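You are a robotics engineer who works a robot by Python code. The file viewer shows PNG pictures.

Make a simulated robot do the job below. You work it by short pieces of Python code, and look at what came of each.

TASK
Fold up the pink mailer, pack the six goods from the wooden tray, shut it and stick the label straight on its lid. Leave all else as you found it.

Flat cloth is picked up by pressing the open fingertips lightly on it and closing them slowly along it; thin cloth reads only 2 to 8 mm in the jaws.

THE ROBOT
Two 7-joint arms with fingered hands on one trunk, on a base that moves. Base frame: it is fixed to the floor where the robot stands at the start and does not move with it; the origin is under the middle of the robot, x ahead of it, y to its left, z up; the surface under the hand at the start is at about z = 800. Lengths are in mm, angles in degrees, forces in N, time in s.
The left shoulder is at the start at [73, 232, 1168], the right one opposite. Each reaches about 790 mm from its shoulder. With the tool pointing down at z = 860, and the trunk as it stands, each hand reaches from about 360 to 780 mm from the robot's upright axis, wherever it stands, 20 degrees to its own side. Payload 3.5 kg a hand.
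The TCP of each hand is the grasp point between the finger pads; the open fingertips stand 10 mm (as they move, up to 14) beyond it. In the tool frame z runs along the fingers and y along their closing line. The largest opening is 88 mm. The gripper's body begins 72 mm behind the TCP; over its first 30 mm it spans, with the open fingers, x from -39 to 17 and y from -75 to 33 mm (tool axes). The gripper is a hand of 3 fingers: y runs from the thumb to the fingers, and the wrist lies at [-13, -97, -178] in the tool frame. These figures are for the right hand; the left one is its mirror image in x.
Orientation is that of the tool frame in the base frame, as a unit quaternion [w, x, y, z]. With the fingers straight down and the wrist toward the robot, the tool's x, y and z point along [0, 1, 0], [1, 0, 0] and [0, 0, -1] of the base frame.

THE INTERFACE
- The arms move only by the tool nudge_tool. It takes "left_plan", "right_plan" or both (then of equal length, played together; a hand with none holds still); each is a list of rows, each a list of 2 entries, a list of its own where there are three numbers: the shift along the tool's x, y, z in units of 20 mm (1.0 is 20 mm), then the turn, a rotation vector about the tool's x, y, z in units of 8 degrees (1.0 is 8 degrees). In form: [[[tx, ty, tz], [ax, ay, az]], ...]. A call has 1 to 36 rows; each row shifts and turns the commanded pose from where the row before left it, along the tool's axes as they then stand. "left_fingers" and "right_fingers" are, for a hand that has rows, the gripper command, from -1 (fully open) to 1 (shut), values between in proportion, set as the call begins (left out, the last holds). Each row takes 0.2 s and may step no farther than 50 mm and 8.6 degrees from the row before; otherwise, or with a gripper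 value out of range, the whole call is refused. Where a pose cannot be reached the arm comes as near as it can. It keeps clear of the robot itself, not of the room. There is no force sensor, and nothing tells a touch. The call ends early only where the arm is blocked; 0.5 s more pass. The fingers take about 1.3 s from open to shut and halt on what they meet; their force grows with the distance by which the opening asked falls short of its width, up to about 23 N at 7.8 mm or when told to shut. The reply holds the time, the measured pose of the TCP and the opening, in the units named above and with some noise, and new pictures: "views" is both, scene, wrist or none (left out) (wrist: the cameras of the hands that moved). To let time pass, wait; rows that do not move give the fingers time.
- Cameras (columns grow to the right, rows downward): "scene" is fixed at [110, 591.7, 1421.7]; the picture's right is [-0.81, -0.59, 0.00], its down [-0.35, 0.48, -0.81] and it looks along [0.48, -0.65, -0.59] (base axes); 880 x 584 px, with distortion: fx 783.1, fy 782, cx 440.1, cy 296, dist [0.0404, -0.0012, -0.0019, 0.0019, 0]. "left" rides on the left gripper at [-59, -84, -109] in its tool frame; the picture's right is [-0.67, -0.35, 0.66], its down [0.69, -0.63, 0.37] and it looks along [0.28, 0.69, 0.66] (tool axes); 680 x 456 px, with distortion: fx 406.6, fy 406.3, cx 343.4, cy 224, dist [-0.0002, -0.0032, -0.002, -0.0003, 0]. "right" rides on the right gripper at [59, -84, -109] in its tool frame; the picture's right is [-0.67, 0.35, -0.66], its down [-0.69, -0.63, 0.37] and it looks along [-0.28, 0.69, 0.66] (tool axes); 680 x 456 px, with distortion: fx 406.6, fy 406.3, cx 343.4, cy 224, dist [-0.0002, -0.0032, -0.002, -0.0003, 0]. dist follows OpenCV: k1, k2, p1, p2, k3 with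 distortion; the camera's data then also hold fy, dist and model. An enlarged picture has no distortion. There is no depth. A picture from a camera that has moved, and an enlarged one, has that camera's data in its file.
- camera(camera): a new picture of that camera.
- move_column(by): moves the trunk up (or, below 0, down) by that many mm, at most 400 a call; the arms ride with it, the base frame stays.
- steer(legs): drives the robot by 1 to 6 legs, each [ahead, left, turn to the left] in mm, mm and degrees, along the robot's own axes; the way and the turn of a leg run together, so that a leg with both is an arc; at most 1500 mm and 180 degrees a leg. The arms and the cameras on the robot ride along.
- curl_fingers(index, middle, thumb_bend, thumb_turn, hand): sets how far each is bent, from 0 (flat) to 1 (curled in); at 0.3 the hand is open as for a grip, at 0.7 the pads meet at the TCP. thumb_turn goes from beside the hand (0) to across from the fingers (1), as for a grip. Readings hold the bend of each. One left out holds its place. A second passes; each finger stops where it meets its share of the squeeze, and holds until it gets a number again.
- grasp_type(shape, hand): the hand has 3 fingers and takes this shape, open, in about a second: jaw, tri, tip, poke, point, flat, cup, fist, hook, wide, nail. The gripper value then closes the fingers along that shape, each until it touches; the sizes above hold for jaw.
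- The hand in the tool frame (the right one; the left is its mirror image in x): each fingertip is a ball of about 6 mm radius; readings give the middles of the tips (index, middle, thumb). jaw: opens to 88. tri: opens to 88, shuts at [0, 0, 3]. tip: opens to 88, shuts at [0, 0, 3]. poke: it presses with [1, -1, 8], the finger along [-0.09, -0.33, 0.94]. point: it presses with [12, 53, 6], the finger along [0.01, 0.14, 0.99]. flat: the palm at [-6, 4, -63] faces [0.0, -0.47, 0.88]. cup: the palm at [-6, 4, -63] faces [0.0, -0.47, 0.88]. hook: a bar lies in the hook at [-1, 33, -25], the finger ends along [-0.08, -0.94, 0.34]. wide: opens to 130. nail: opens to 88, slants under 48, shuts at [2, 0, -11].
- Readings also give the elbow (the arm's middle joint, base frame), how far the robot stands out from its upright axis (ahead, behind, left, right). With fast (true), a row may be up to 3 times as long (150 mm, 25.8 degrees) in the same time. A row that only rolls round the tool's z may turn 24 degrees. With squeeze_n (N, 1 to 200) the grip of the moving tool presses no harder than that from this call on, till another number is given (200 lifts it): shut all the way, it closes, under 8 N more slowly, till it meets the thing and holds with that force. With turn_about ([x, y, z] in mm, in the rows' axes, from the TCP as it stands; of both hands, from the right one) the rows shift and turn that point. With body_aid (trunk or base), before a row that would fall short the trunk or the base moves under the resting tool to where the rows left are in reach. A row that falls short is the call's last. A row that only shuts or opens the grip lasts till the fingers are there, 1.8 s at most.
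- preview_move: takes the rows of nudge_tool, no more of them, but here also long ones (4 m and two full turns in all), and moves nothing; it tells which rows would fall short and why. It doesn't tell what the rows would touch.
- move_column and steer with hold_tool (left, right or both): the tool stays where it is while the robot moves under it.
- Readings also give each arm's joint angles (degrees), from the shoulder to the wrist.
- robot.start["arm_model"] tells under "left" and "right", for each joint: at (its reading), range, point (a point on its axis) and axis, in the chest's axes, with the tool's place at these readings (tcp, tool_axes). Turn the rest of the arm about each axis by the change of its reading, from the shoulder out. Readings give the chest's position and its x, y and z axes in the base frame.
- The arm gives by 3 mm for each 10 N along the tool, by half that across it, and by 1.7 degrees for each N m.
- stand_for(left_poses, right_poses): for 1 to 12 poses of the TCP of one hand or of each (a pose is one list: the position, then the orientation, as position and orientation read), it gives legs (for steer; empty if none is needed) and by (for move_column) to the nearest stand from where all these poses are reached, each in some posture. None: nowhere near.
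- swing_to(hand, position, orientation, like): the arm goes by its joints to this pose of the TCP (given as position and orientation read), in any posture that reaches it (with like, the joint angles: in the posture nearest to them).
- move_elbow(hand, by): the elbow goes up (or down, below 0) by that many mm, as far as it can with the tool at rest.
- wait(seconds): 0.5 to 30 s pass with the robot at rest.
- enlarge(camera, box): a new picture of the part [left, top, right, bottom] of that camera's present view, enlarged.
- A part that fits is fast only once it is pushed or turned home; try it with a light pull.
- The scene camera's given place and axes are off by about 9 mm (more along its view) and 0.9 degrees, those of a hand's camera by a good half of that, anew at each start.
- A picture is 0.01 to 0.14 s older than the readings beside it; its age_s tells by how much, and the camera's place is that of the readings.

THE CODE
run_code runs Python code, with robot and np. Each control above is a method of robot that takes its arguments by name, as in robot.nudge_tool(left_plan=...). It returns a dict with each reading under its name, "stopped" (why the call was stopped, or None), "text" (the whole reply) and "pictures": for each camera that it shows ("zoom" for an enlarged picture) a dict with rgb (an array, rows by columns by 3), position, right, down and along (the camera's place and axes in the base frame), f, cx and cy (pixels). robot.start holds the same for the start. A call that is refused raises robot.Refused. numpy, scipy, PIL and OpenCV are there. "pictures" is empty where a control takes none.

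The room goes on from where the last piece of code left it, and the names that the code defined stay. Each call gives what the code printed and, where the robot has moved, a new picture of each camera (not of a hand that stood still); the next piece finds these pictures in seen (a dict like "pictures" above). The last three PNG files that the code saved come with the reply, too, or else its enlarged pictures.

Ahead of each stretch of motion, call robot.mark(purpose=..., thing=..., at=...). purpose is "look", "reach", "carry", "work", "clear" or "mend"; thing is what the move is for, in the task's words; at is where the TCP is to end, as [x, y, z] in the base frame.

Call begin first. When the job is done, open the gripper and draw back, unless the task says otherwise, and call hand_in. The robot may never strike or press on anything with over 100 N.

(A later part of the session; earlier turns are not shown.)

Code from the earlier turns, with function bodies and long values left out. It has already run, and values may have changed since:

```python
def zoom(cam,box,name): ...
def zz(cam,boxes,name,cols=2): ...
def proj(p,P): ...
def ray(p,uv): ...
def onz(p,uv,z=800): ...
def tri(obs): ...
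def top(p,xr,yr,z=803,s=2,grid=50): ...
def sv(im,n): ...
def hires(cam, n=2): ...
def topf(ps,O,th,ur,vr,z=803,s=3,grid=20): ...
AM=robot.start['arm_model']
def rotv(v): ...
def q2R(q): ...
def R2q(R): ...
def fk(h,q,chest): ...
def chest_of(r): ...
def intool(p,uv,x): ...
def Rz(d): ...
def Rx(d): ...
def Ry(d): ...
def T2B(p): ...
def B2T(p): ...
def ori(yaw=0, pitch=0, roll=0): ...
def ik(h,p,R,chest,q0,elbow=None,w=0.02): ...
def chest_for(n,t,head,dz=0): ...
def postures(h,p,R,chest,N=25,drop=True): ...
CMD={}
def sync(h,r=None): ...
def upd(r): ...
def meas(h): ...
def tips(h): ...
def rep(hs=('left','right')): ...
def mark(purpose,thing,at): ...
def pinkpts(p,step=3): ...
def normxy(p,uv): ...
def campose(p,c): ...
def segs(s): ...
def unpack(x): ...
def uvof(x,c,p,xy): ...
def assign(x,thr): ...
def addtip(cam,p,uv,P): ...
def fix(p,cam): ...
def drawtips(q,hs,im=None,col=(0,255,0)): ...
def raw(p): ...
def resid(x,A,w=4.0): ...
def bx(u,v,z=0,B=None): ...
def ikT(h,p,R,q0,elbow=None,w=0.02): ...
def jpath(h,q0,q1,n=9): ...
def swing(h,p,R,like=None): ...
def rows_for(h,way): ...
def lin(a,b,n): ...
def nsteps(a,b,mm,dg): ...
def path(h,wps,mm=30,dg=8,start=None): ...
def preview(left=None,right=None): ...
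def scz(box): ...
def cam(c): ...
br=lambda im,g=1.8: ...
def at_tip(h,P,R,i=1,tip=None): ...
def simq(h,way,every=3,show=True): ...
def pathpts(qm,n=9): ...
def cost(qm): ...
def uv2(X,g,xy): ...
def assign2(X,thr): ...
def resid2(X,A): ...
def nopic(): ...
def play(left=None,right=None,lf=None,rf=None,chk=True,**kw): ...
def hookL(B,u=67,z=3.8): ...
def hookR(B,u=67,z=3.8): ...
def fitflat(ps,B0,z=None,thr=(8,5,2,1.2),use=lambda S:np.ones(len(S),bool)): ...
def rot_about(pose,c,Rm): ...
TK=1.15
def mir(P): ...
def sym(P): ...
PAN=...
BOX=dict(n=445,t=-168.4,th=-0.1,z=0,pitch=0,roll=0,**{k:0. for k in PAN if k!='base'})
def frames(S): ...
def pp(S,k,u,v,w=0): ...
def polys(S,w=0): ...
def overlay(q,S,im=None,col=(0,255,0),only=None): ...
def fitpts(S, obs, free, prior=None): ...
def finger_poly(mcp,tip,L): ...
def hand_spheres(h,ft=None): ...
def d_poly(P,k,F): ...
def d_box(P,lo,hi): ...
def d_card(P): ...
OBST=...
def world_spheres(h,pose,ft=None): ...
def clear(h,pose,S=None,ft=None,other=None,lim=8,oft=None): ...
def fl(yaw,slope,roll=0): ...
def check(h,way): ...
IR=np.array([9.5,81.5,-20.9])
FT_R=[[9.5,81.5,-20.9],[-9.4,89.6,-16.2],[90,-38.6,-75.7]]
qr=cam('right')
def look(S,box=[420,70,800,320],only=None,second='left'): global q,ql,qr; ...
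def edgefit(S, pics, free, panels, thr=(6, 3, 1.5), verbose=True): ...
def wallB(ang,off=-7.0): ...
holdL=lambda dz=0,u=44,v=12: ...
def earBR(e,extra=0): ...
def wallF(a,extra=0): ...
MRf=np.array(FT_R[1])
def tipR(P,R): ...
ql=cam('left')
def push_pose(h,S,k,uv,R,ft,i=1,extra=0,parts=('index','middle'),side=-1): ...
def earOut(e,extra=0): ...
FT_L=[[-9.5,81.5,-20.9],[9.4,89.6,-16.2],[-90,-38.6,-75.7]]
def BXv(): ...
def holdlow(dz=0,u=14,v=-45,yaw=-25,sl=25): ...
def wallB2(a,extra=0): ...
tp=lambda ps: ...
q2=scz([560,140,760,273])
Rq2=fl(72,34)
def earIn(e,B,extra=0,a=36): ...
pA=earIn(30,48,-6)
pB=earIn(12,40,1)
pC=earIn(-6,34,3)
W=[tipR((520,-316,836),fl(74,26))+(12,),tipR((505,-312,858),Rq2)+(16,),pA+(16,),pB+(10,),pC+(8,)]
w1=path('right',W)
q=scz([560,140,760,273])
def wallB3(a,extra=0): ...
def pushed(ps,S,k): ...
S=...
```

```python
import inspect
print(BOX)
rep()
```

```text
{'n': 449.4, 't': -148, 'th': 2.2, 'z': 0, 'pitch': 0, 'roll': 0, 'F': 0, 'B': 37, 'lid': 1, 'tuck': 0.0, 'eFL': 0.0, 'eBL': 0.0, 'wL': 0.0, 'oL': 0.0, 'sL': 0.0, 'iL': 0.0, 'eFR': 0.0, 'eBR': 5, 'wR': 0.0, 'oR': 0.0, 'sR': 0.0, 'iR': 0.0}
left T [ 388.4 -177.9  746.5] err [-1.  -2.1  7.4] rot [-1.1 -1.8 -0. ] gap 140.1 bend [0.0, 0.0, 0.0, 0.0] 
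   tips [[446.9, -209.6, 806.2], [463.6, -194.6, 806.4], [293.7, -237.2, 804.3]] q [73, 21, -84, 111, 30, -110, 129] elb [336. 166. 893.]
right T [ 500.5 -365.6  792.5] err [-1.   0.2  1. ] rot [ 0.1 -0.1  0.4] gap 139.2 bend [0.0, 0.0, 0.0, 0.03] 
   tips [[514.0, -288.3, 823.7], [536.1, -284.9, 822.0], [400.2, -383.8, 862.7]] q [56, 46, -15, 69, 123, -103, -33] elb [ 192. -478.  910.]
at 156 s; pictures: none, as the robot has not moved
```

```python
S=dict(BOX,B=30,eBR=-4)
s0=cam('scene'); sv(s0['rgb'],'b.png')
look(S)
sv(np.hstack([ql['rgb'],qr['rgb']]),'c.png')
print(PAN); print(OBST.keys())
```

```text
{'base': (None, None, None, [(-57, 108.5), (57, 108.5), (57, -108.5), (-57, -108.5)]), 'F': ('base', (-57, 0), (0, 1), [(-57, 105), (-117.7, 105), (-117.7, -105), (-57, -105)]), 'B': ('base', (57, 0), (0, -1), [(57, 105), (118, 105), (118, -105), (57, -105)]), 'lid': ('B', (118, 0), (0, -1), [(118, 96.5), (227.5, 96.5), (227.5, -96.5), (118, -96.5)]), 'tuck': ('lid', (227.5, 0), (0, -1), [(227.5, 92.7), (260, 92.7), (271, 89.7), (279.5, 81.5), (282.6, 70), (282.6, -70), (279.5, -81.5), (271, -89.7), (260, -92.7), (227.5, -92.7)]), 'eFL': ('F', (0, 105), (1, 0), [(-59.5, 105), (-59.5, 153.5), (-63.5, 157.6), (-99.5, 157.6), (-113.5, 132), (-115.5, 105)]), 'eBL': ('B', (0, 105), (1, 0), [(59.5, 105), (59.5, 153.5), (63.5, 157.6), (99.5, 157.6), (113.5, 132), (115.5, 105)]), 'wL': ('lid', (0, 96.5), (1, 0), [(120, 96.5), (121.5, 106), (126, 116), (134, 127), (147, 138.5), (167, 149.1), (202.8, 149.1), (220.4, 96.5)]), 'oL': ('base', (0, 108.5), (1, 0), [(-57, 108.5), (-58.3, 114), (-58.3, 169.5), (58.3, 169.5), (58.3, 114), (57, 108.5)]), 'sL': ('oL', (0, 169.5), (1, 0), [(-54.2, 169.5), (-53.9, 176), (53.9, 176), (54.2, 169.5)]), 'iL': ('sL', (0, 176), (1, 0), [(-53.9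, 176), (-50.8, 235.4), (-40.5, 235.4), (-39, 238.5), (-20.5, 238.5), (-19, 235.4), (19, 235.4), (20.5, 238.5), (39, 238.5), (40.5, 235.4), (50.8, 235.4), (53.9, 176)]), 'eFR': ('F', (0, -105), (-1, 0), [(-59.5, -105), (-59.5, -153.5), (-63.5, -157.6), (-99.5, -157.6), (-113.5, -132), (-115.5, -105)]), 'eBR': ('B', (0, -105), (-1, 0), [(59.5, -105), (59.5, -153.5), (63.5, -157.6), (99.5, -157.6), (113.5, -132), (115.5, -105)]), 'wR': ('lid', (0, -96.5), (-1, 0), [(120, -96.5), (121.5, -106), (126, -116), (134, -127), (147, -138.5), (167, -149.1), (202.8, -149.1), (220.4, -96.5)]), 'oR': ('base', (0, -108.5), (-1, 0), [(-57, -108.5), (-58.3, -114), (-58.3, -169.5), (58.3, -169.5), (58.3, -114), (57, -108.5)]), 'sR': ('oR', (0, -169.5), (-1, 0), [(-54.2, -169.5), (-53.9, -176), (53.9, -176), (54.2, -169.5)]), 'iR': ('sR', (0, -176), (-1, 0), [(-53.9, -176), (-50.8, -235.4), (-40.5, -235.4), (-39, -238.5), (-20.5, -238.5), (-19, -235.4), (19, -235.4), (20.5, -238.5), (39, -238.5), (40.5, -235.4), (50.8, -235.4), (53.9, -176)])}
dict_keys(['table', 'tray', 'goods', 'card', 'wallR', 'wallB'])
at 156 s; pictures: b.png, a.png, c.png
```

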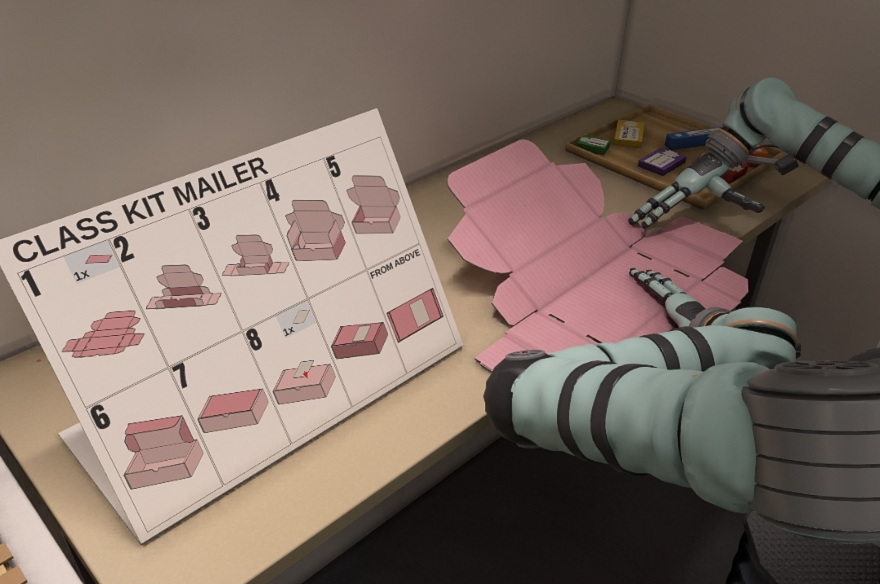

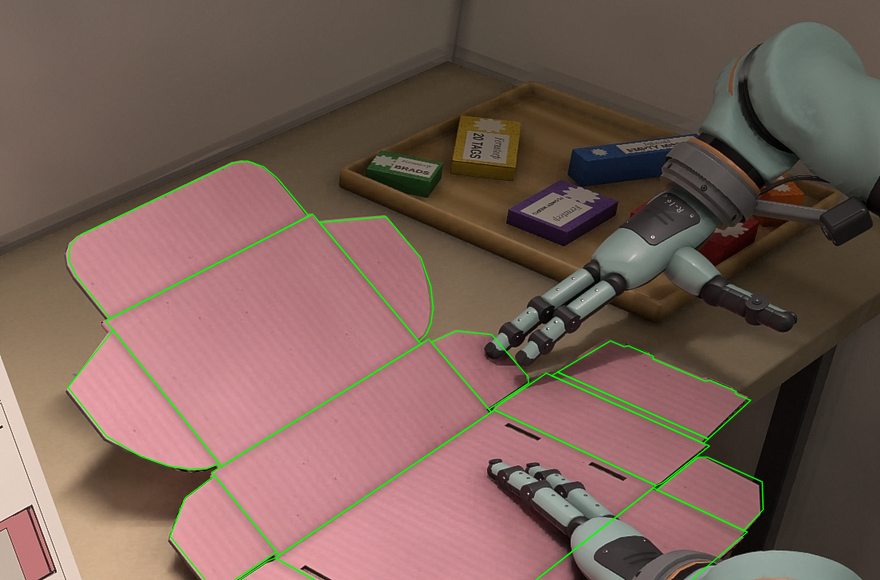

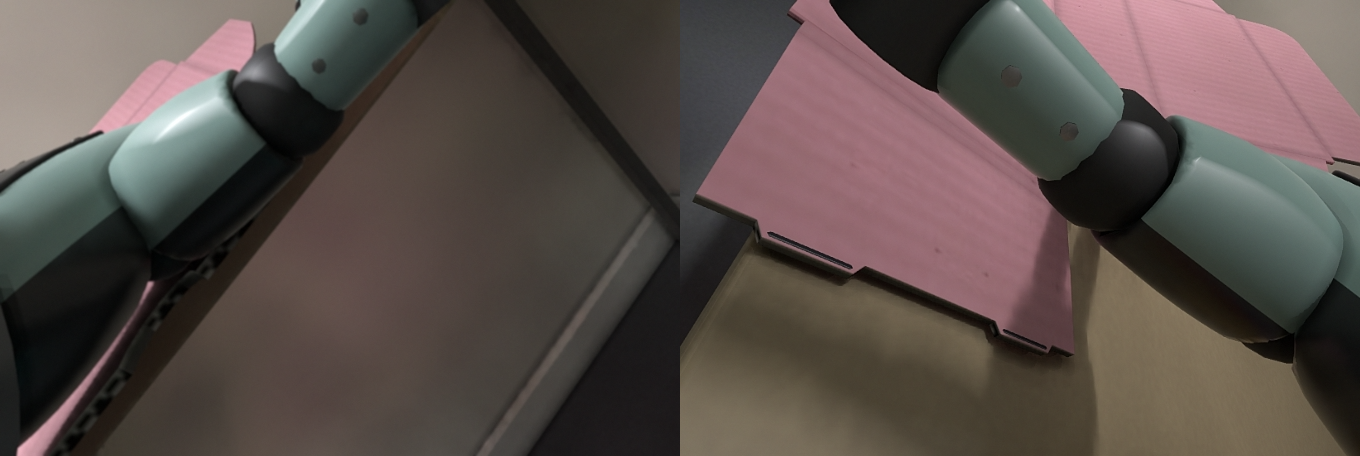

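```python
S37=dict(BOX,B=37,eBR=5,F=0)
p0,R0_=CMD['right']
def RW(P,R): return at_tip('right',P,R,tip=IR)
tI=p0+R0_@np.array(IR); print(tI)
w1=(p0+np.array([-6,-8,16.]),R0_)
w2=RW(bx(84,-185,38,BXv()),fl(73,27))
w3=RW(bx(108,-182,20,BXv()),fl(75,20))
A0,_=wallB3(34,-2)
w4=RW(bx(110,-140,18,BXv()),fl(75,19))
way=path('right',[w1,w2,w3,w4,A0],mm=14)
for w in way: print((w[0]+w[1]@np.array(IR)).round(0),(w[0]+w[1]@np.array(MRf)).round(0),clear('right',w,S37,FT_R,other=CMD['left'],oft=FT_L,lim=5))
for a in [37,45,55,65,80,95,110,125,140,152,162]:
    w,S=wallB3(a); print(a,(w[0]+w[1]@np.array(IR)).round(0),(w[0]+w[1]@np.array(MRf)).round(0),clear('right',w,S,FT_R,other=CMD['left'],oft=FT_L,lim=4),'| L:',clear('left',meas('left'),S,FT_L,lim=2))
check('right',way+[wallB3(a)[0] for a in np.arange(40,163,6)])
```

```text
[ 516.62109065 -288.31608614  822.21477487]
[ 514. -292.  830.] [ 534. -290.  827.] middle/eBR -4
[ 511. -296.  838.] [ 531. -294.  835.] middle/eBR 4
[ 518. -305.  839.] [ 539. -302.  835.] middle/eBR -0
[ 526. -313.  839.] [ 546. -310.  836.] middle/eBR 4
[ 533. -321.  840.] [ 554. -318.  837.] 
[ 540. -330.  840.] [ 561. -327.  837.] 
[ 548. -328.  834.] [ 569. -325.  832.] 
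[ 556. -327.  828.] [ 577. -323.  826.] 
[ 564. -326.  822.] [ 585. -322.  821.] thumb/tray -1, wrist/goods 1
[ 564. -315.  822.] [ 585. -311.  820.] thumb/tray -2, wrist/goods 4
[ 565. -305.  821.] [ 585. -301.  820.] thumb/tray 1, wrist/goods 5
[ 565. -294.  821.] [ 585. -290.  819.] 
[ 565. -284.  820.] [ 585. -280.  819.] wrist/tray 5
[ 563. -272.  820.] [ 584. -267.  819.] index/eBR 4
[ 562. -259.  821.] [ 583. -255.  820.] index/eBR -1
[ 561. -247.  821.] [ 582. -243.  820.] index/eBR -6
[ 560. -235.  822.] [ 580. -231.  821.] index/B -1, index/eBR -8, palm/eBR 2, middle/wR 1
37 [ 558. -235.  826.] [ 578. -230.  825.] index/B -4, index/lid 3, index/eBR -7, middle/wR -3 | L: index/table -6, middle/table -6, index/base -7, middle/base -6, thumb/F -11
45 [ 554. -233.  833.] [ 574. -228.  832.] index/B -5, index/lid 2, index/eBR -7, index/wR 3, middle/wR -1 | L: index/table -6, middle/table -6, index/base -7, middle/base -6, thumb/F -11
55 [ 550. -231.  844.] [ 570. -225.  843.] index/B -5, index/lid -2, index/eBR -6, index/wR -1, middle/wR 1 | L: index/table -6, middle/table -6, index/base -7, middle/base -6, thumb/F -11
65 [ 543. -229.  853.] [ 563. -222.  853.] index/B -3, index/lid -2, index/eBR -1, index/wR -5 | L: index/table -6, middle/table -6, index/base -7, middle/base -6, thumb/F -11
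80 [ 530. -224.  868.] [ 549. -215.  868.] index/lid -0, index/wR -2 | L: index/table -6, middle/table -6, index/base -7, middle/base -6, thumb/F -11
95 [ 511. -222.  877.] [ 529. -211.  877.] index/lid 1, index/wR 2 | L: index/table -6, middle/table -6, index/base -7, middle/base -6, thumb/F -11
110 [ 492. -222.  874.] [ 510. -211.  874.] index/lid 1, index/wR 3 | L: index/table -6, middle/table -6, index/base -7, middle/base -6, thumb/F -11
125 [ 474. -223.  867.] [ 492. -212.  866.] index/lid 1 | L: index/table -6, middle/table -6, index/base -7, middle/base -6, thumb/F -11
140 [ 459. -224.  855.] [ 477. -213.  853.] index/lid 1 | L: index/table -6, middle/table -6, index/base -7, middle/base -6, thumb/F -11
152 [ 449. -224.  843.] [ 468. -215.  841.] index/lid 1 | L: index/table -6, middle/table -6, index/base -7, middle/base -6, thumb/F -11
162 [ 443. -224.  831.] [ 462. -216.  829.] index/lid 1 | L: index/table -6, middle/table -6, index/base -7, middle/base -6, thumb/F -11, wrist/tuck -18
right 38 rows; ik err 7.9, limit margin 0, elbow t min -499, forearm clear 34, end q [58, 54, -37, 76, 146, -91, -52] elbow [ 181. -499.  934.]
at 156 s; pictures: none, as the robot has not moved
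```

```python
print(np.array(AM['right']['range']).tolist())
o=simq('right',way,every=1)
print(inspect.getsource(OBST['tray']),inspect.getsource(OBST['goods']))
```

```text
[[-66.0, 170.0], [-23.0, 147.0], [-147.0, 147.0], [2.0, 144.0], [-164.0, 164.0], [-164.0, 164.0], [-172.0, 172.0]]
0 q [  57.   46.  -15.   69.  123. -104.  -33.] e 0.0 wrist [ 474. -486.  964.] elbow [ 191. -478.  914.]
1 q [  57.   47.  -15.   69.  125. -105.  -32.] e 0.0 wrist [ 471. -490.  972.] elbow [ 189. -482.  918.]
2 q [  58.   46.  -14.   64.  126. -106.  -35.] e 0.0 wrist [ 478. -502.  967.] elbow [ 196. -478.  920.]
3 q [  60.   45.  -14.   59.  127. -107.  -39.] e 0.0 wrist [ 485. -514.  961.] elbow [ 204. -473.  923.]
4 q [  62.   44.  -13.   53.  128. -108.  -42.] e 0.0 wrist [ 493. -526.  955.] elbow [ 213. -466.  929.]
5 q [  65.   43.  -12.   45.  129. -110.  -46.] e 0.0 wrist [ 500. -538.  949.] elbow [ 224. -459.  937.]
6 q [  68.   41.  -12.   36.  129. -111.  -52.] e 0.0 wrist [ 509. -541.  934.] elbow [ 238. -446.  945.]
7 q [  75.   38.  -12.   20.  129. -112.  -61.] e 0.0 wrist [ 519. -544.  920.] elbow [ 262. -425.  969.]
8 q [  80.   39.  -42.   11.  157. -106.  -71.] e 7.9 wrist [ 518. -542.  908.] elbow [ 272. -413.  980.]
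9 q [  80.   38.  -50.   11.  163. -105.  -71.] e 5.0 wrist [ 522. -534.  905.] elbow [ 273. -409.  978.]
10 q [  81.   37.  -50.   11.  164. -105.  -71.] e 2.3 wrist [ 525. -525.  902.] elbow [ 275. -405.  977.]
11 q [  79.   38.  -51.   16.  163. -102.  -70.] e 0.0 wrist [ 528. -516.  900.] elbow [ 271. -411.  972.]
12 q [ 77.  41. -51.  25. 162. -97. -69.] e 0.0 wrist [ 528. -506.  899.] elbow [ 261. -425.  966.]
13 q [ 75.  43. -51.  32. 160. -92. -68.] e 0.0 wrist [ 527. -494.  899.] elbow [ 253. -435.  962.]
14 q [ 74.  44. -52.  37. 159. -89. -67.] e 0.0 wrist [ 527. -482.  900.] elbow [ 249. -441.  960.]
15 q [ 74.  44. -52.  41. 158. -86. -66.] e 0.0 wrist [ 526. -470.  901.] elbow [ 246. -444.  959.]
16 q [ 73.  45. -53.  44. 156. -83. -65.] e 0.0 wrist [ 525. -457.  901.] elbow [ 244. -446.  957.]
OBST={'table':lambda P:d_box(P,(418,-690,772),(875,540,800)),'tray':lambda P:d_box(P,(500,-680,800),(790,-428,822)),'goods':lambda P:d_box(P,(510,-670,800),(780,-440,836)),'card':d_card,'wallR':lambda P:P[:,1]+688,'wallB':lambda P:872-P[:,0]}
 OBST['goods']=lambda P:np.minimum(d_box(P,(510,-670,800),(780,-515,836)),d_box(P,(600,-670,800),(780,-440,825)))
at 156 s; pictures: none, as the robot has not moved
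```

```python
w1=(p0+np.array([-7,-4,18.]),R0_)
w2=RW(bx(78,-172,44,BXv()),fl(66,29))
w2b=RW(bx(92,-174,30,BXv()),fl(63,26))
w3=RW(bx(107,-168,19,BXv()),fl(63,23))
A0,_=wallB3(35,-2)
w4=RW(bx(110,-135,18,BXv()),fl(70,20))
way=path('right',[w1,w2,w2b,w3,w4,A0],mm=16)
for w in way: print((w[0]+w[1]@np.array(IR)).round(0),(w[0]+w[1]@np.array(MRf)).round(0),clear('right',w,S37,FT_R,other=CMD['left'],oft=FT_L,lim=5))
o=simq('right',way+[wallB3(a)[0] for a in np.arange(40,163,6)],every=2)
```

```text
[ 513. -290.  831.] [ 534. -288.  828.] middle/eBR -2
[ 510. -292.  840.] [ 530. -290.  837.] 
[ 522. -304.  843.] [ 543. -303.  840.] middle/eBR 3
[ 534. -317.  846.] [ 555. -316.  843.] 
[ 541. -318.  839.] [ 562. -318.  836.] 
[ 548. -318.  832.] [ 569. -319.  830.] 
[ 555. -315.  827.] [ 576. -316.  824.] 
[ 563. -312.  821.] [ 584. -312.  819.] 
[ 563. -301.  821.] [ 584. -300.  819.] 
[ 564. -290.  820.] [ 585. -288.  819.] 
[ 565. -279.  820.] [ 585. -276.  819.] index/eBR 5
[ 563. -264.  821.] [ 584. -261.  820.] index/eBR -1
[ 561. -249.  822.] [ 582. -246.  821.] index/eBR -7
[ 560. -235.  823.] [ 580. -231.  822.] index/B -1, index/eBR -8, palm/eBR 3, middle/wR 0
0 q [  57.   46.  -15.   69.  123. -104.  -32.] e 0.0 wrist [ 474. -484.  965.] elbow [ 191. -478.  914.]
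2 q [  56.   47.  -13.   68.  124. -102.  -33.] e 0.0 wrist [ 470. -501.  968.] elbow [ 188. -482.  916.]
4 q [ 56.  45. -11.  63. 122. -98. -37.] e 0.0 wrist [ 471. -517.  950.] elbow [ 189. -477.  909.]
6 q [ 56.  42.  -9.  58. 121. -95. -42.] e 0.0 wrist [ 477. -517.  926.] elbow [ 196. -465.  902.]
8 q [ 59.  39.  -9.  51. 122. -96. -47.] e 0.0 wrist [ 492. -510.  911.] elbow [ 211. -449.  903.]
10 q [  63.   36.   -9.   44.  124. -100.  -51.] e 0.0 wrist [ 509. -496.  903.] elbow [ 229. -431.  910.]
12 q [  64.   33.  -11.   44.  124. -101.  -51.] e 0.0 wrist [ 520. -470.  902.] elbow [ 238. -418.  910.]
14 q [  65.   32.  -11.   44.  126. -103.  -51.] e 0.0 wrist [ 525. -458.  904.] elbow [ 241. -412.  910.]
16 q [  66.   32.  -10.   42.  129. -106.  -51.] e 0.0 wrist [ 529. -460.  907.] elbow [ 246. -409.  915.]
18 q [  68.   32.  -10.   40.  133. -110.  -51.] e 0.0 wrist [ 533. -460.  912.] elbow [ 251. -406.  921.]
20 q [  73.   30.  -11.   32.  137. -119.  -52.] e 0.0 wrist [ 547. -457.  922.] elbow [ 267. -395.  943.]
22 q [  79.   29.  -11.   23.  141. -129.  -52.] e 0.0 wrist [ 558. -451.  932.] elbow [ 282. -381.  966.]
24 q [  72.   31.  -11.   36.  144. -129.  -46.] e 0.0 wrist [ 547. -450.  931.] elbow [ 265. -397.  939.]
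26 q [  67.   33.  -11.   47.  145. -127.  -42.] e 0.0 wrist [ 531. -449.  935.] elbow [ 247. -412.  920.]
28 q [  63.   34.  -11.   55.  144. -125.  -40.] e 0.0 wrist [ 517. -448.  935.] elbow [ 232. -423.  906.]
30 q [  59.   35.  -11.   62.  142. -123.  -38.] e 0.0 wrist [ 499. -447.  934.] elbow [ 215. -433.  892.]
32 q [  54.   36.  -10.   70.  138. -119.  -36.] e 0.0 wrist [ 480. -445.  932.] elbow [ 197. -442.  879.]
34 q [  51.   37.   -9.   75.  133. -116.  -34.] e 0.0 wrist [ 463. -443.  928.] elbow [ 182. -448.  868.]
at 156 s; pictures: none, as the robot has not moved
```

```python
wp=[wallB3(a,1)[0] for a in np.arange(41,116,6.1)]
mark('work','mailer back wall',wp[-1][0])
play(right=way+wp)
rep()
S=dict(BOX,B=114,eBR=0,lid=0,F=0)
look(S,[420,60,820,330])
```

```text
right 27 rows; ik err 0.0, limit margin 19, elbow t min -483, forearm clear 40, end q [66, 33, -11, 49, 145, -126, -42] elbow [ 243. -416.  916.]
left T [ 389.2 -176.5  747.2] err [-0.3 -0.8  8.1] rot [-1.2 -2.1 -0.1] gap 140.2 bend [0.0, 0.0, 0.0, 0.0] 
   tips [[446.5, -207.8, 807.9], [463.3, -194.5, 807.9], [294.1, -235.6, 804.6]] q [73, 21, -84, 111, 30, -110, 129] elb [336. 165. 896.]
right T [ 501.4 -283.1  822.4] err [0.9 2.5 4.9] rot [ 0.7  0.5 -0.9] gap 141.6 bend [0.0, 0.0, 0.0, 0.03] 
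   tips [[489.4, -220.3, 884.3], [505.0, -210.5, 876.3], [417.0, -358.0, 873.3]] q [65, 34, -12, 52, 145, -125, -40] elb [ 241. -422.  915.]
at 161 s; pictures: scene, right, a.png
```

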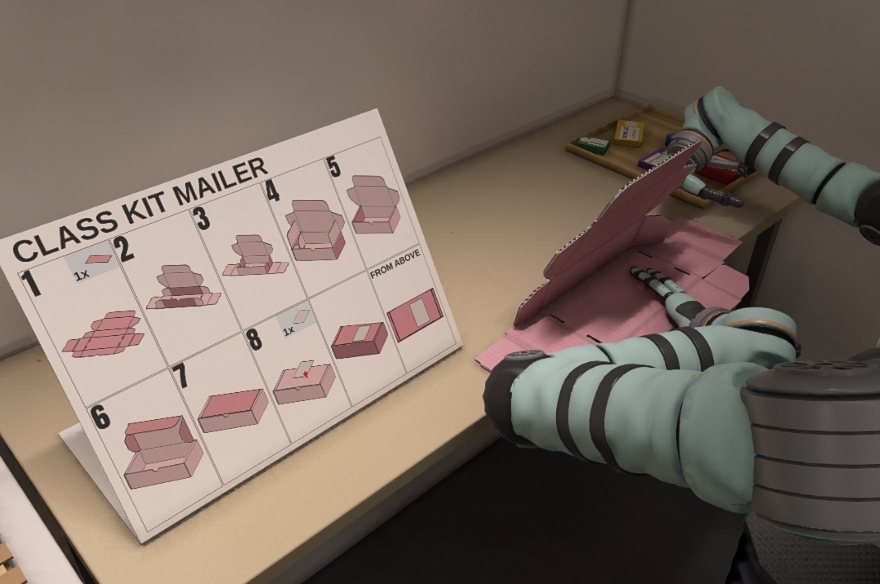

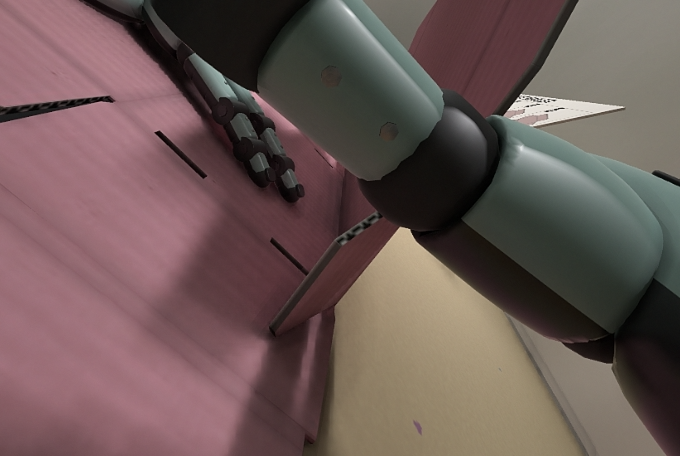

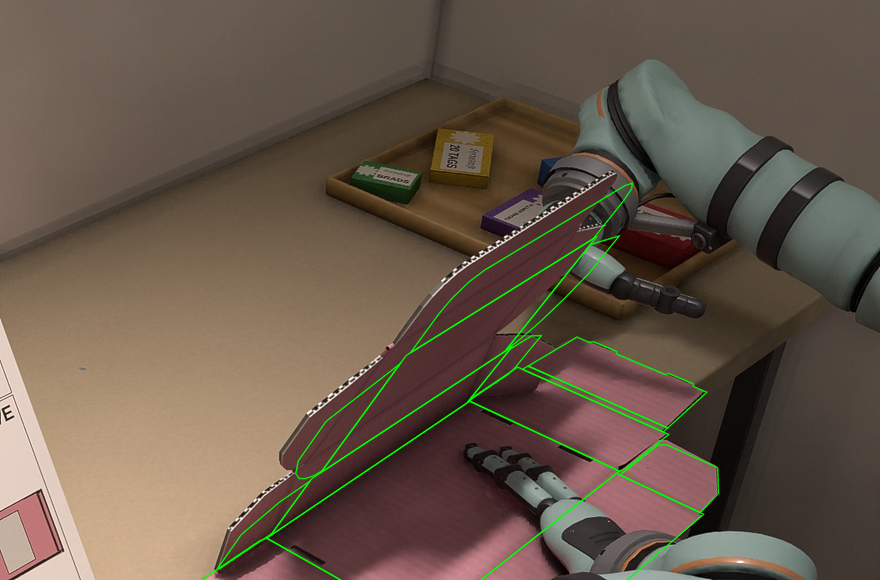

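```python
S=dict(BOX,B=109,eBR=22,lid=0,F=0)
S=edgefit(S,[q,qr],['B','eBR','lid'],['eBR','eBL','wL','tuck'],thr=(10,5,2.5))
z=scz([600,190,740,283])
sv(overlay(z,S,br(z['rgb'],1.5),only=['eBR','B','oR','base','wR']),'a.png')
sv(overlay(qr,S,br(qr['rgb'],1.3),only=['eBR','B','oR','base','wR']),'b.png')
sv(br(z['rgb'],1.6),'c.png')
print(pp(S,'eBR',59.5,-153.5),pp(S,'eBR',63.5,-157.6))
```

```text
{'B': 126.7, 'eBR': 13.7, 'lid': -25.6} n 23 med 0.81
[ 501.51259202 -298.23354179  796.04657534] [ 498.49945182 -302.33585217  798.6737479 ]
at 161 s; pictures: a.png, b.png, c.png
```

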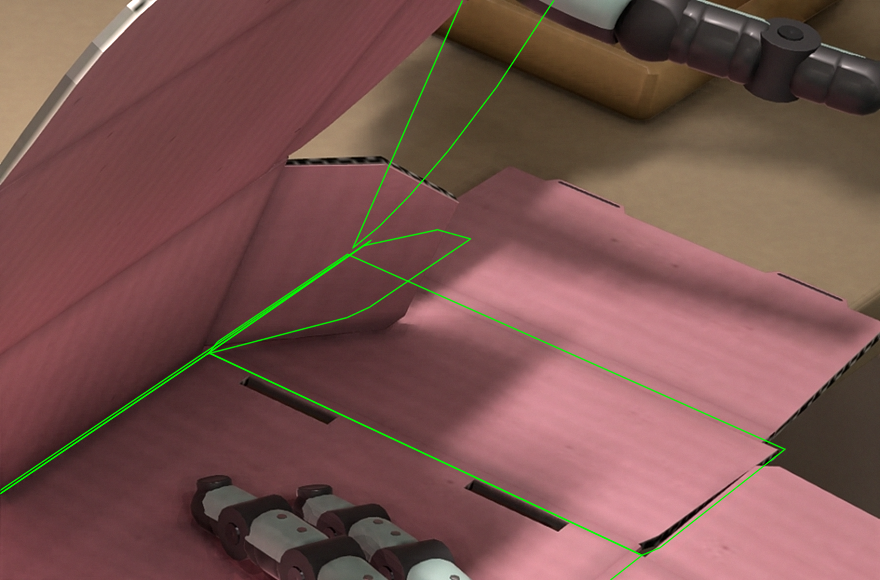

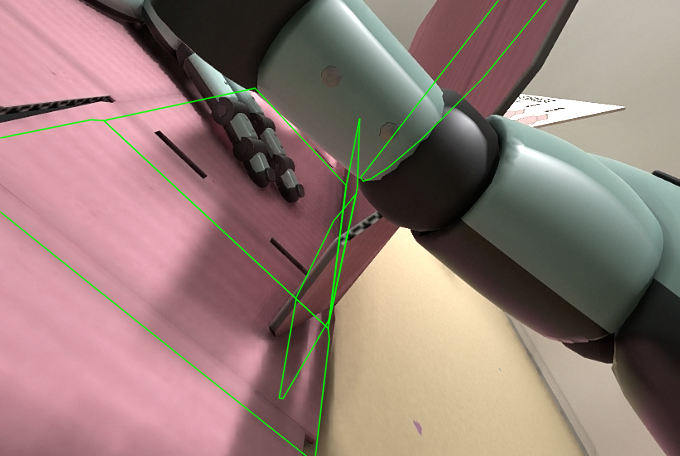

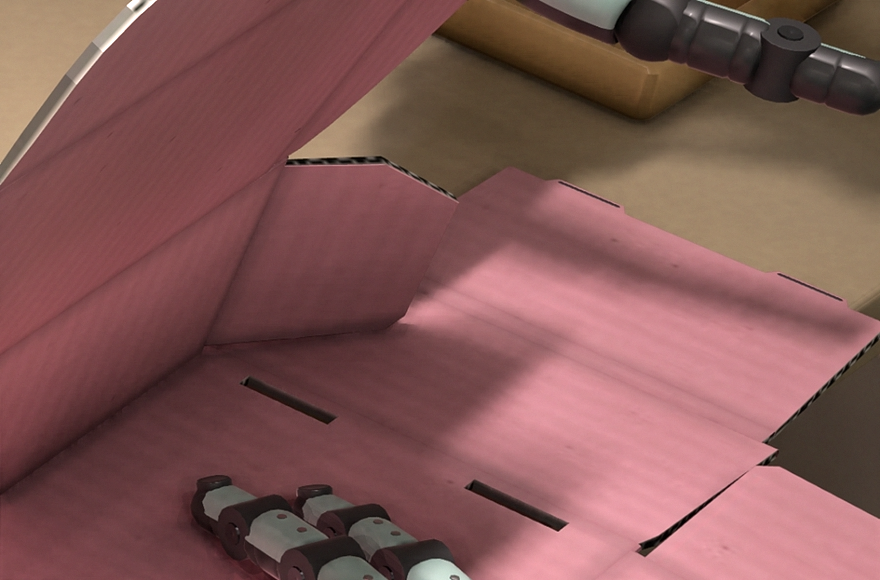

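```python
from scipy.optimize import least_squares
def ptfit(S,obs,free):
    S=dict(S); x0=np.array([S[k] for k in free],float)
    def f(x):
        S.update(zip(free,x)); return np.concatenate([(proj(p,pp(S,k,u,v,w)[None])[0]-np.array(px))*(np.linalg.norm(pp(S,k,u,v)-p['position'])/p['f']) for p,k,(u,v,w),px in obs]+[(x-x0)*0.01])
    r=least_squares(f,x0); f(r.x); print({k:round(float(S[k]),1) for k in free},'res mm',r.fun[:2*len(obs)].round(1)); return S
S=dict(BOX,B=105,eBR=25,lid=0,F=0)
obs=[(z,'eBR',(115.5,-105,1),(287,163)),(z,'eBR',(113.5,-132,1),(383,163)),(z,'eBR',(99.5,-157.6,1),(458,203)),(z,'eBR',(63.5,-157.6,1),(405,316)),(z,'eBR',(59.5,-105,1),(207,345)),(qr,'eBR',(63.5,-157.6,0),(272,330)),(qr,'eBR',(99.5,-157.6,0),(340,241))]
S=ptfit(S,obs,['B','eBR','n','t','z'])
sv(overlay(z,S,br(z['rgb'],1.5),only=['eBR','B','oR','base','wR']),'a.png')
sv(overlay(q,S,br(q['rgb'],1.3)),'b.png')
```

```text
{'B': 102.0, 'eBR': 27.9, 'n': 446.4, 't': -141.8, 'z': 5.9} res mm [-0.3  0.   0.8 -0.2  0.7 -0.4 -0.   0.4 -0.7  0.5  0.4 -0.5 -0.   0.7]
at 161 s; pictures: a.png, b.png
```

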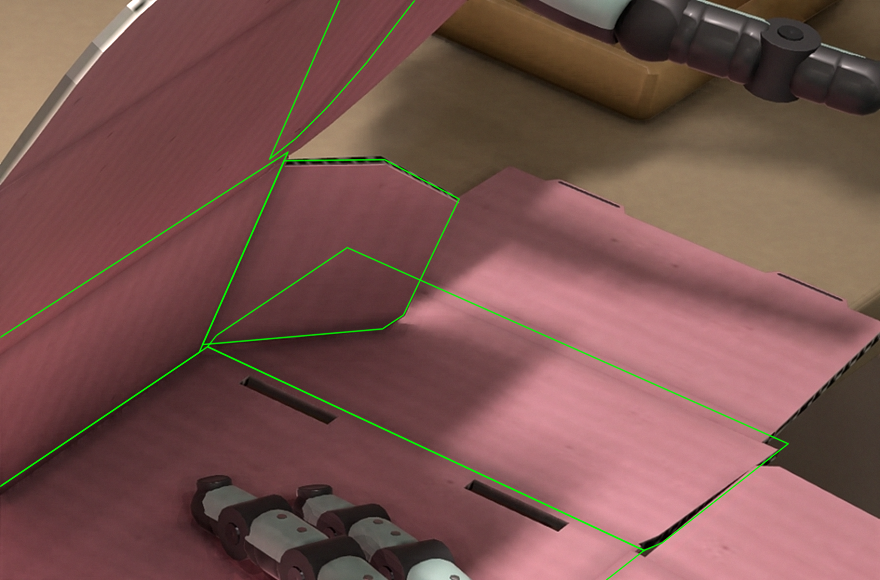

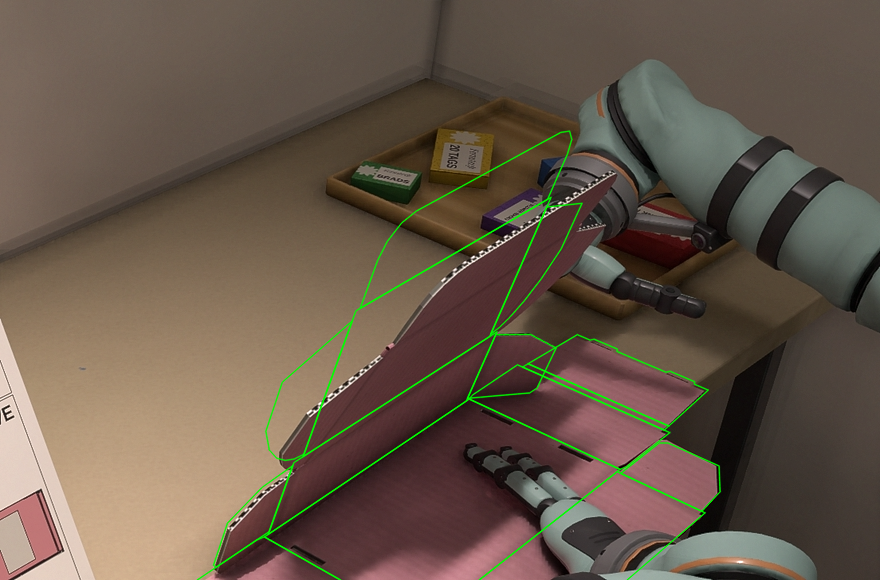

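```python
FD=np.array([0,np.cos(np.radians(41)),np.sin(np.radians(41))]); FN=np.array([0,-np.sin(np.radians(41)),np.cos(np.radians(41))])
def Rdn(d,nrm):
    # flat-hand orientation from finger direction and the way the pads face
    d=np.array(d,float); d/=np.linalg.norm(d); nrm=np.array(nrm,float); nrm=nrm-d*(nrm@d); nrm/=np.linalg.norm(nrm)
    A=np.c_[np.cross(FD,FN),FD,FN]; B_=np.c_[np.cross(d,nrm),d,nrm]; return B_@A.T
print(np.abs(Rdn(fl(70,20)@FD,fl(70,20)@FN)-fl(70,20)).max(), fl(70,20)@FN)
def wallB4(a,extra=0,rl=0):
    S=dict(BOX,B=a,eBR=0,lid=0,F=0); Rk=frames(S)['B'][0]; r_,v_,w_=Rk.T
    al=np.radians(np.interp(a,[100,130,165],[11,15,22])); be=np.radians(np.interp(a,[100,130,165],[17,10,0]))
    d=v_+np.tan(al)*w_-np.tan(be)*r_
    R=Rdn(d,w_*np.cos(np.radians(rl))-r_*np.sin(np.radians(rl)))
    return push_pose('right',S,'B',(57+np.interp(a,[100,130,165],[56,60,66]),-72),R,FT_R,i=0,extra=extra),S
for a,rl in [(104,50),(104,25),(104,5),(112,0),(120,0),(130,0),(140,0),(150,0),(162,0)]:
    w,S=wallB4(a,0,rl); print(a,(w[0]+w[1]@np.array(IR)).round(0),(w[0]+w[1]@np.array(MRf)).round(0),clear('right',w,S,FT_R,other=CMD['left'],oft=FT_L,lim=6))
way=path('right',[wallB4(106,3,50)[0],wallB4(105,3,25)[0],wallB4(105,3,3)[0]]+[wallB4(a,4)[0] for a in (112,120,130,140,150,162)],mm=12)
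o=simq('right',way,every=2)
```

```text
1.1102230246251565e-16 [-0.11697778 -0.3213938  -0.93969262]
104 [ 502. -218.  857.] [ 519. -209.  848.] index/B 0, index/lid 1, index/eBR 5, index/wR 3
104 [ 502. -218.  857.] [ 514. -212.  841.] index/B 0, index/lid 1, index/eBR 5, index/wR 2
104 [ 502. -218.  857.] [ 509. -214.  838.] index/B -0, middle/B 2, index/lid 1, index/eBR 5, index/wR 2
112 [ 494. -218.  857.] [ 502. -214.  838.] index/B 0, middle/B -0, index/lid 1, index/eBR 5, index/wR 3
120 [ 486. -219.  855.] [ 496. -213.  838.] index/B 0, middle/B -0, index/lid 1, index/eBR 6, index/wR 3
130 [ 477. -219.  852.] [ 489. -213.  836.] index/B 1, middle/B -0, index/lid 1, index/wR 4
140 [ 467. -219.  847.] [ 481. -212.  833.] index/B 1, middle/B -0, index/lid 1, index/wR 5
150 [ 458. -220.  840.] [ 474. -211.  829.] index/B 2, middle/B 0, index/lid 1
162 [ 450. -220.  830.] [ 467. -210.  822.] index/B 3, middle/B -0, index/lid 2
0 q [  68.   33.  -14.   45.  147. -128.  -37.] e 0.0 wrist [ 534. -447.  933.] elbow [ 249. -413.  926.]
2 q [  73.   32.  -20.   36.  151. -133.  -28.] e 0.0 wrist [ 548. -442.  927.] elbow [ 264. -400.  944.]
4 q [  76.   31.  -24.   29.  157. -139.  -16.] e 0.0 wrist [ 555. -441.  921.] elbow [ 274. -390.  956.]
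6 q [  76.   33.  -28.   29.  164. -142.   -0.] e 0.0 wrist [ 553. -443.  917.] elbow [ 272. -394.  956.]
8 q [  73.   30.  -14.   31.  164. -155.   27.] e 0.0 wrist [ 549. -444.  913.] elbow [ 269. -389.  943.]
10 q [  68.   29.   -7.   40.  164. -156.   48.] e 10.1 wrist [ 538. -445.  912.] elbow [ 255. -396.  920.]
12 q [  65.   30.   -9.   45.  164. -153.   39.] e 3.2 wrist [ 528. -447.  908.] elbow [ 244. -404.  909.]
14 q [  63.   29.   -5.   47.  162. -155.   33.] e 0.0 wrist [ 523. -447.  904.] elbow [ 239. -401.  899.]
16 q [  61.   27.    1.   51.  158. -158.   26.] e 0.0 wrist [ 516. -446.  902.] elbow [ 234. -396.  887.]
18 q [  60.   24.    5.   53.  155. -162.   20.] e 0.0 wrist [ 512. -444.  902.] elbow [ 231. -388.  878.]
20 q [  59.   22.   10.   56.  150. -164.   11.] e 0.0 wrist [ 506. -441.  903.] elbow [ 227. -380.  869.]
21 q [  58.   21.   11.   59.  147. -164.    5.] e 0.0 wrist [ 502. -439.  904.] elbow [ 225. -375.  864.]
at 161 s; pictures: none, as the robot has not moved
```

```python
RLs=lambda a:np.interp(a,[105,130,162],[24,20,12])
way1=path('right',[wallB4(106,2,50)[0],wallB4(105,3,26)[0]]+[wallB4(a,6,RLs(a))[0] for a in (110,117,124,131)],mm=8)
way2=path('right',[wallB4(a,5,RLs(a))[0] for a in (138,146,154,162)],mm=9,start=way1[-1])
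o=simq('right',way1+way2,every=2)
for w in way1: print((w[0]+w[1]@np.array(IR)).round(0),(w[0]+w[1]@np.array(MRf)).round(0))
print(clear('right',way2[-1],dict(BOX,B=162,eBR=0),FT_R,other=CMD['left'],oft=FT_L,lim=8))
```

```text
0 q [  68.   33.  -14.   45.  147. -128.  -37.] e 0.0 wrist [ 535. -447.  933.] elbow [ 249. -412.  926.]
2 q [  73.   32.  -20.   35.  151. -134.  -28.] e 0.0 wrist [ 549. -442.  927.] elbow [ 265. -400.  945.]
4 q [  77.   31.  -23.   28.  156. -139.  -16.] e 0.0 wrist [ 555. -441.  921.] elbow [ 275. -389.  957.]
6 q [  76.   32.  -27.   29.  163. -142.   -1.] e 0.0 wrist [ 553. -442.  917.] elbow [ 273. -393.  956.]
8 q [  71.   33.  -22.   38.  162. -142.    8.] e 0.0 wrist [ 541. -445.  912.] elbow [ 258. -406.  935.]
10 q [  65.   33.  -15.   46.  155. -139.   -2.] e 0.0 wrist [ 527. -445.  909.] elbow [ 241. -414.  912.]
12 q [  62.   32.  -10.   51.  149. -138.  -12.] e 0.0 wrist [ 517. -444.  906.] elbow [ 231. -413.  897.]
14 q [  59.   30.   -5.   56.  142. -138.  -23.] e 0.0 wrist [ 507. -440.  905.] elbow [ 222. -409.  881.]
15 q [  57.   28.   -3.   59.  138. -137.  -28.] e 0.0 wrist [ 501. -437.  904.] elbow [ 217. -405.  873.]
[ 489. -221.  869.] [ 507. -211.  867.]
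[ 492. -220.  866.] [ 510. -210.  861.]
[ 495. -219.  862.] [ 513. -209.  855.]
[ 498. -218.  857.] [ 515. -209.  848.]
[ 499. -218.  858.] [ 515. -209.  847.]
[ 499. -218.  858.] [ 514. -209.  846.]
[ 499. -218.  858.] [ 513. -210.  843.]
[ 498. -218.  857.] [ 511. -212.  841.]
[ 491. -218.  855.] [ 503. -212.  840.]
[ 484. -219.  853.] [ 498. -211.  840.]
[ 477. -219.  851.] [ 492. -211.  838.]
[ 471. -219.  847.] [ 487. -211.  837.]
index/B -2, middle/B -4, index/lid -6, middle/lid 8, index/eBR 4, index/wR -0, index/other 6, middle/other 4
at 161 s; pictures: none, as the robot has not moved
```

```python
mark('work','mailer back wall',way1[-1][0])
play(right=way1)
rep()
S=dict(BOX,B=128,eBR=0,lid=0,F=0)
look(S,[480,120,800,332])
```

```text
right 12 rows; ik err 0.0, limit margin 0, elbow t min -414, forearm clear 54, end q [63, 32, -12, 50, 151, -138, -8] elbow [ 235. -414.  903.]
left T [ 387.9 -176.1  747.8] err [-1.6 -0.4  8.7] rot [-1.4 -2.  -0.3] gap 140.0 bend [0.0, 0.0, 0.0, 0.0] 
   tips [[446.1, -207.7, 806.4], [461.4, -194.2, 807.2], [292.7, -234.8, 805.6]] q [73, 21, -84, 111, 30, -110, 129] elb [337. 167. 896.]
right T [ 452.1 -286.5  801.2] err [0.  0.3 1.7] rot [ 0.2  0.  -0.6] gap 135.9 bend [0.05, 0.0, 0.0, 0.03] 
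   tips [[466.4, -221.5, 845.3], [487.4, -211.8, 838.6], [397.9, -347.7, 894.2]] q [62, 34, -13, 53, 152, -135, -7] elb [ 229. -419.  902.]
at 165 s; pictures: scene, right, a.png
```

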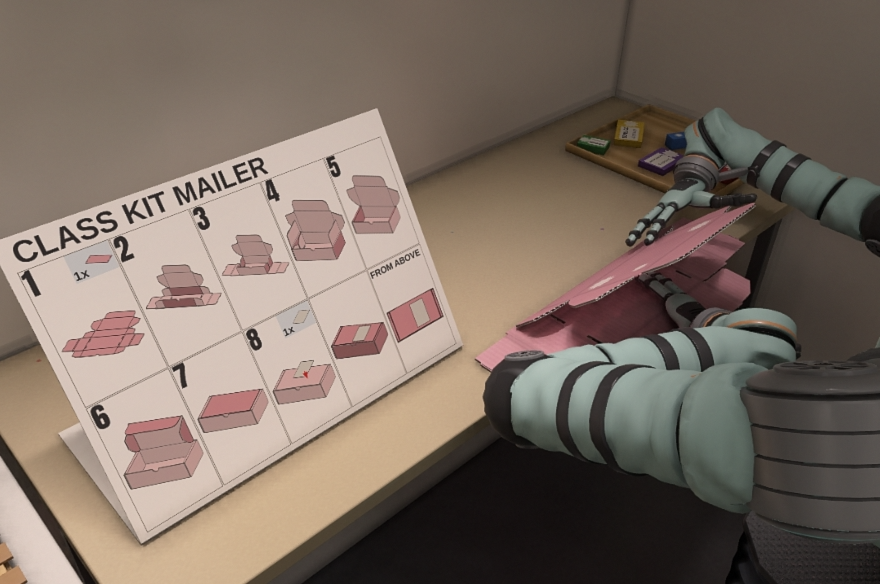

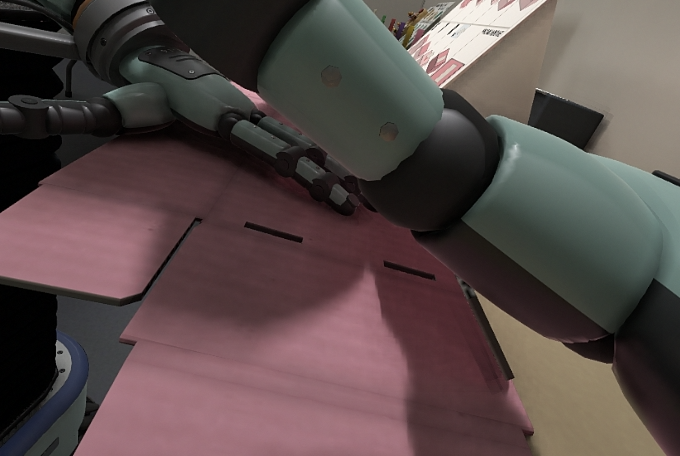

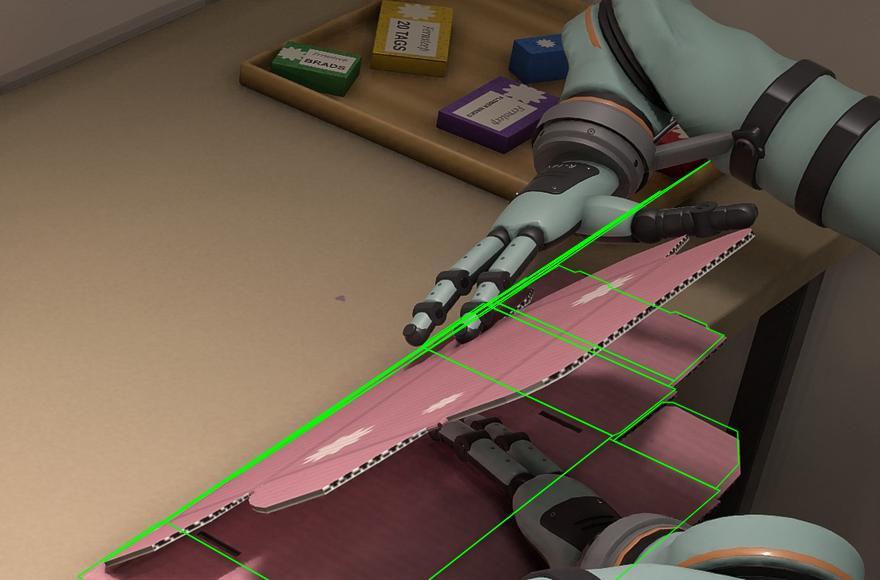

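```python
zq=fix(robot.enlarge(camera='right',box=[480,40,680,174])["pictures"]["zoom"],'right')
sv(br(zq['rgb'],1.5),'a.png')
zq2=fix(robot.enlarge(camera='right',box=[360,0,520,107])["pictures"]["zoom"],'right')
sv(br(zq2['rgb'],1.3),'b.png')
print(qr['position'],[ (px,ray(qr,px).round(2)) for px in [(533,90),(605,115),(590,145),(530,120)]])
S=edgefit(dict(BOX,B=130,lid=8,eBR=0),[q],['B','lid'],['wL','tuck','wR','eBL'],thr=(8,4,2)); sv(overlay(q,S,br(q['rgb'],1.3)),'c.png')
```

```text
[ 424.96694139 -389.54440448  887.68831524] [((533, 90), array([ 0.4 ,  0.92, -0.02])), ((605, 115), array([ 0.53,  0.85, -0.02])), ((590, 145), array([ 0.53,  0.84, -0.08])), ((530, 120), array([ 0.42,  0.9 , -0.08]))]
{'B': 130.0, 'lid': 10.4} n 106 med 0.23
at 165 s; pictures: a.png, b.png, c.png
```

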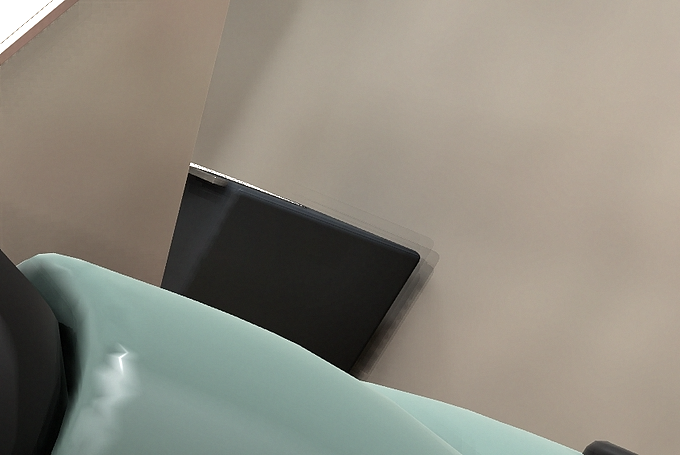

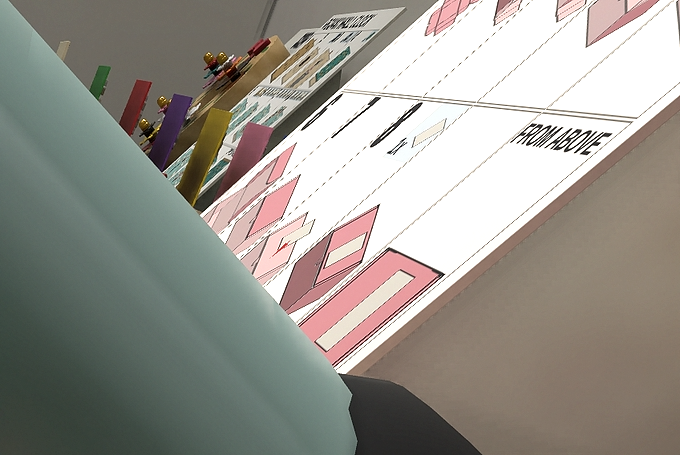

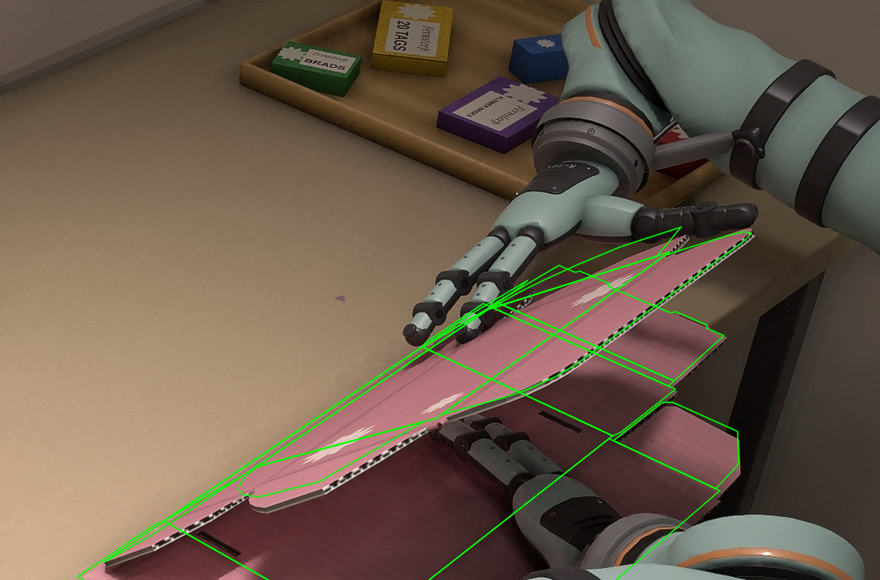

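```python
way2=path('right',[wallB4(a,5,RLs(a))[0] for a in (138,146,154,162)],mm=9)
mark('work','mailer back wall',way2[-1][0])
play(right=way2)
rep()
S=dict(BOX,B=160,eBR=0,lid=-8,F=0)
look(S,[480,160,800,372])
S=edgefit(S,[q],['B','lid'],['wL','tuck','wR','eBL','eBR'],thr=(8,4,2)); sv(overlay(q,S,br(q['rgb'],1.3),only=['B','lid','tuck','wL','wR','eBL','eBR']),'a.png')
```

```text
right 4 rows; ik err 0.0, limit margin 15, elbow t min -415, forearm clear 45, end q [57, 29, -4, 59, 139, -136, -29] elbow [ 217. -409.  874.]
left T [ 387.9 -176.2  747.7] err [-1.5 -0.5  8.6] rot [-1.3 -2.2 -0.2] gap 140.0 bend [0.0, 0.0, 0.0, 0.0] 
   tips [[445.8, -207.8, 806.5], [461.2, -194.3, 807.4], [292.5, -235.0, 805.0]] q [73, 21, -84, 111, 30, -110, 129] elb [337. 167. 896.]
right T [ 462.2 -289.   780.8] err [ 3.4 -0.6  7.7] rot [ 1.2  0.8 -1.8] gap 142.5 bend [0.0, 0.0, 0.0, 0.03] 
   tips [[457.6, -219.3, 838.0], [472.2, -210.4, 829.6], [384.4, -359.0, 847.0]] q [57, 30, -4, 61, 140, -134, -28] elb [ 216. -413.  876.]
{'B': 161.5, 'lid': -10.9} n 27 med 0.34
at 166 s; pictures: scene, right, a.png
```

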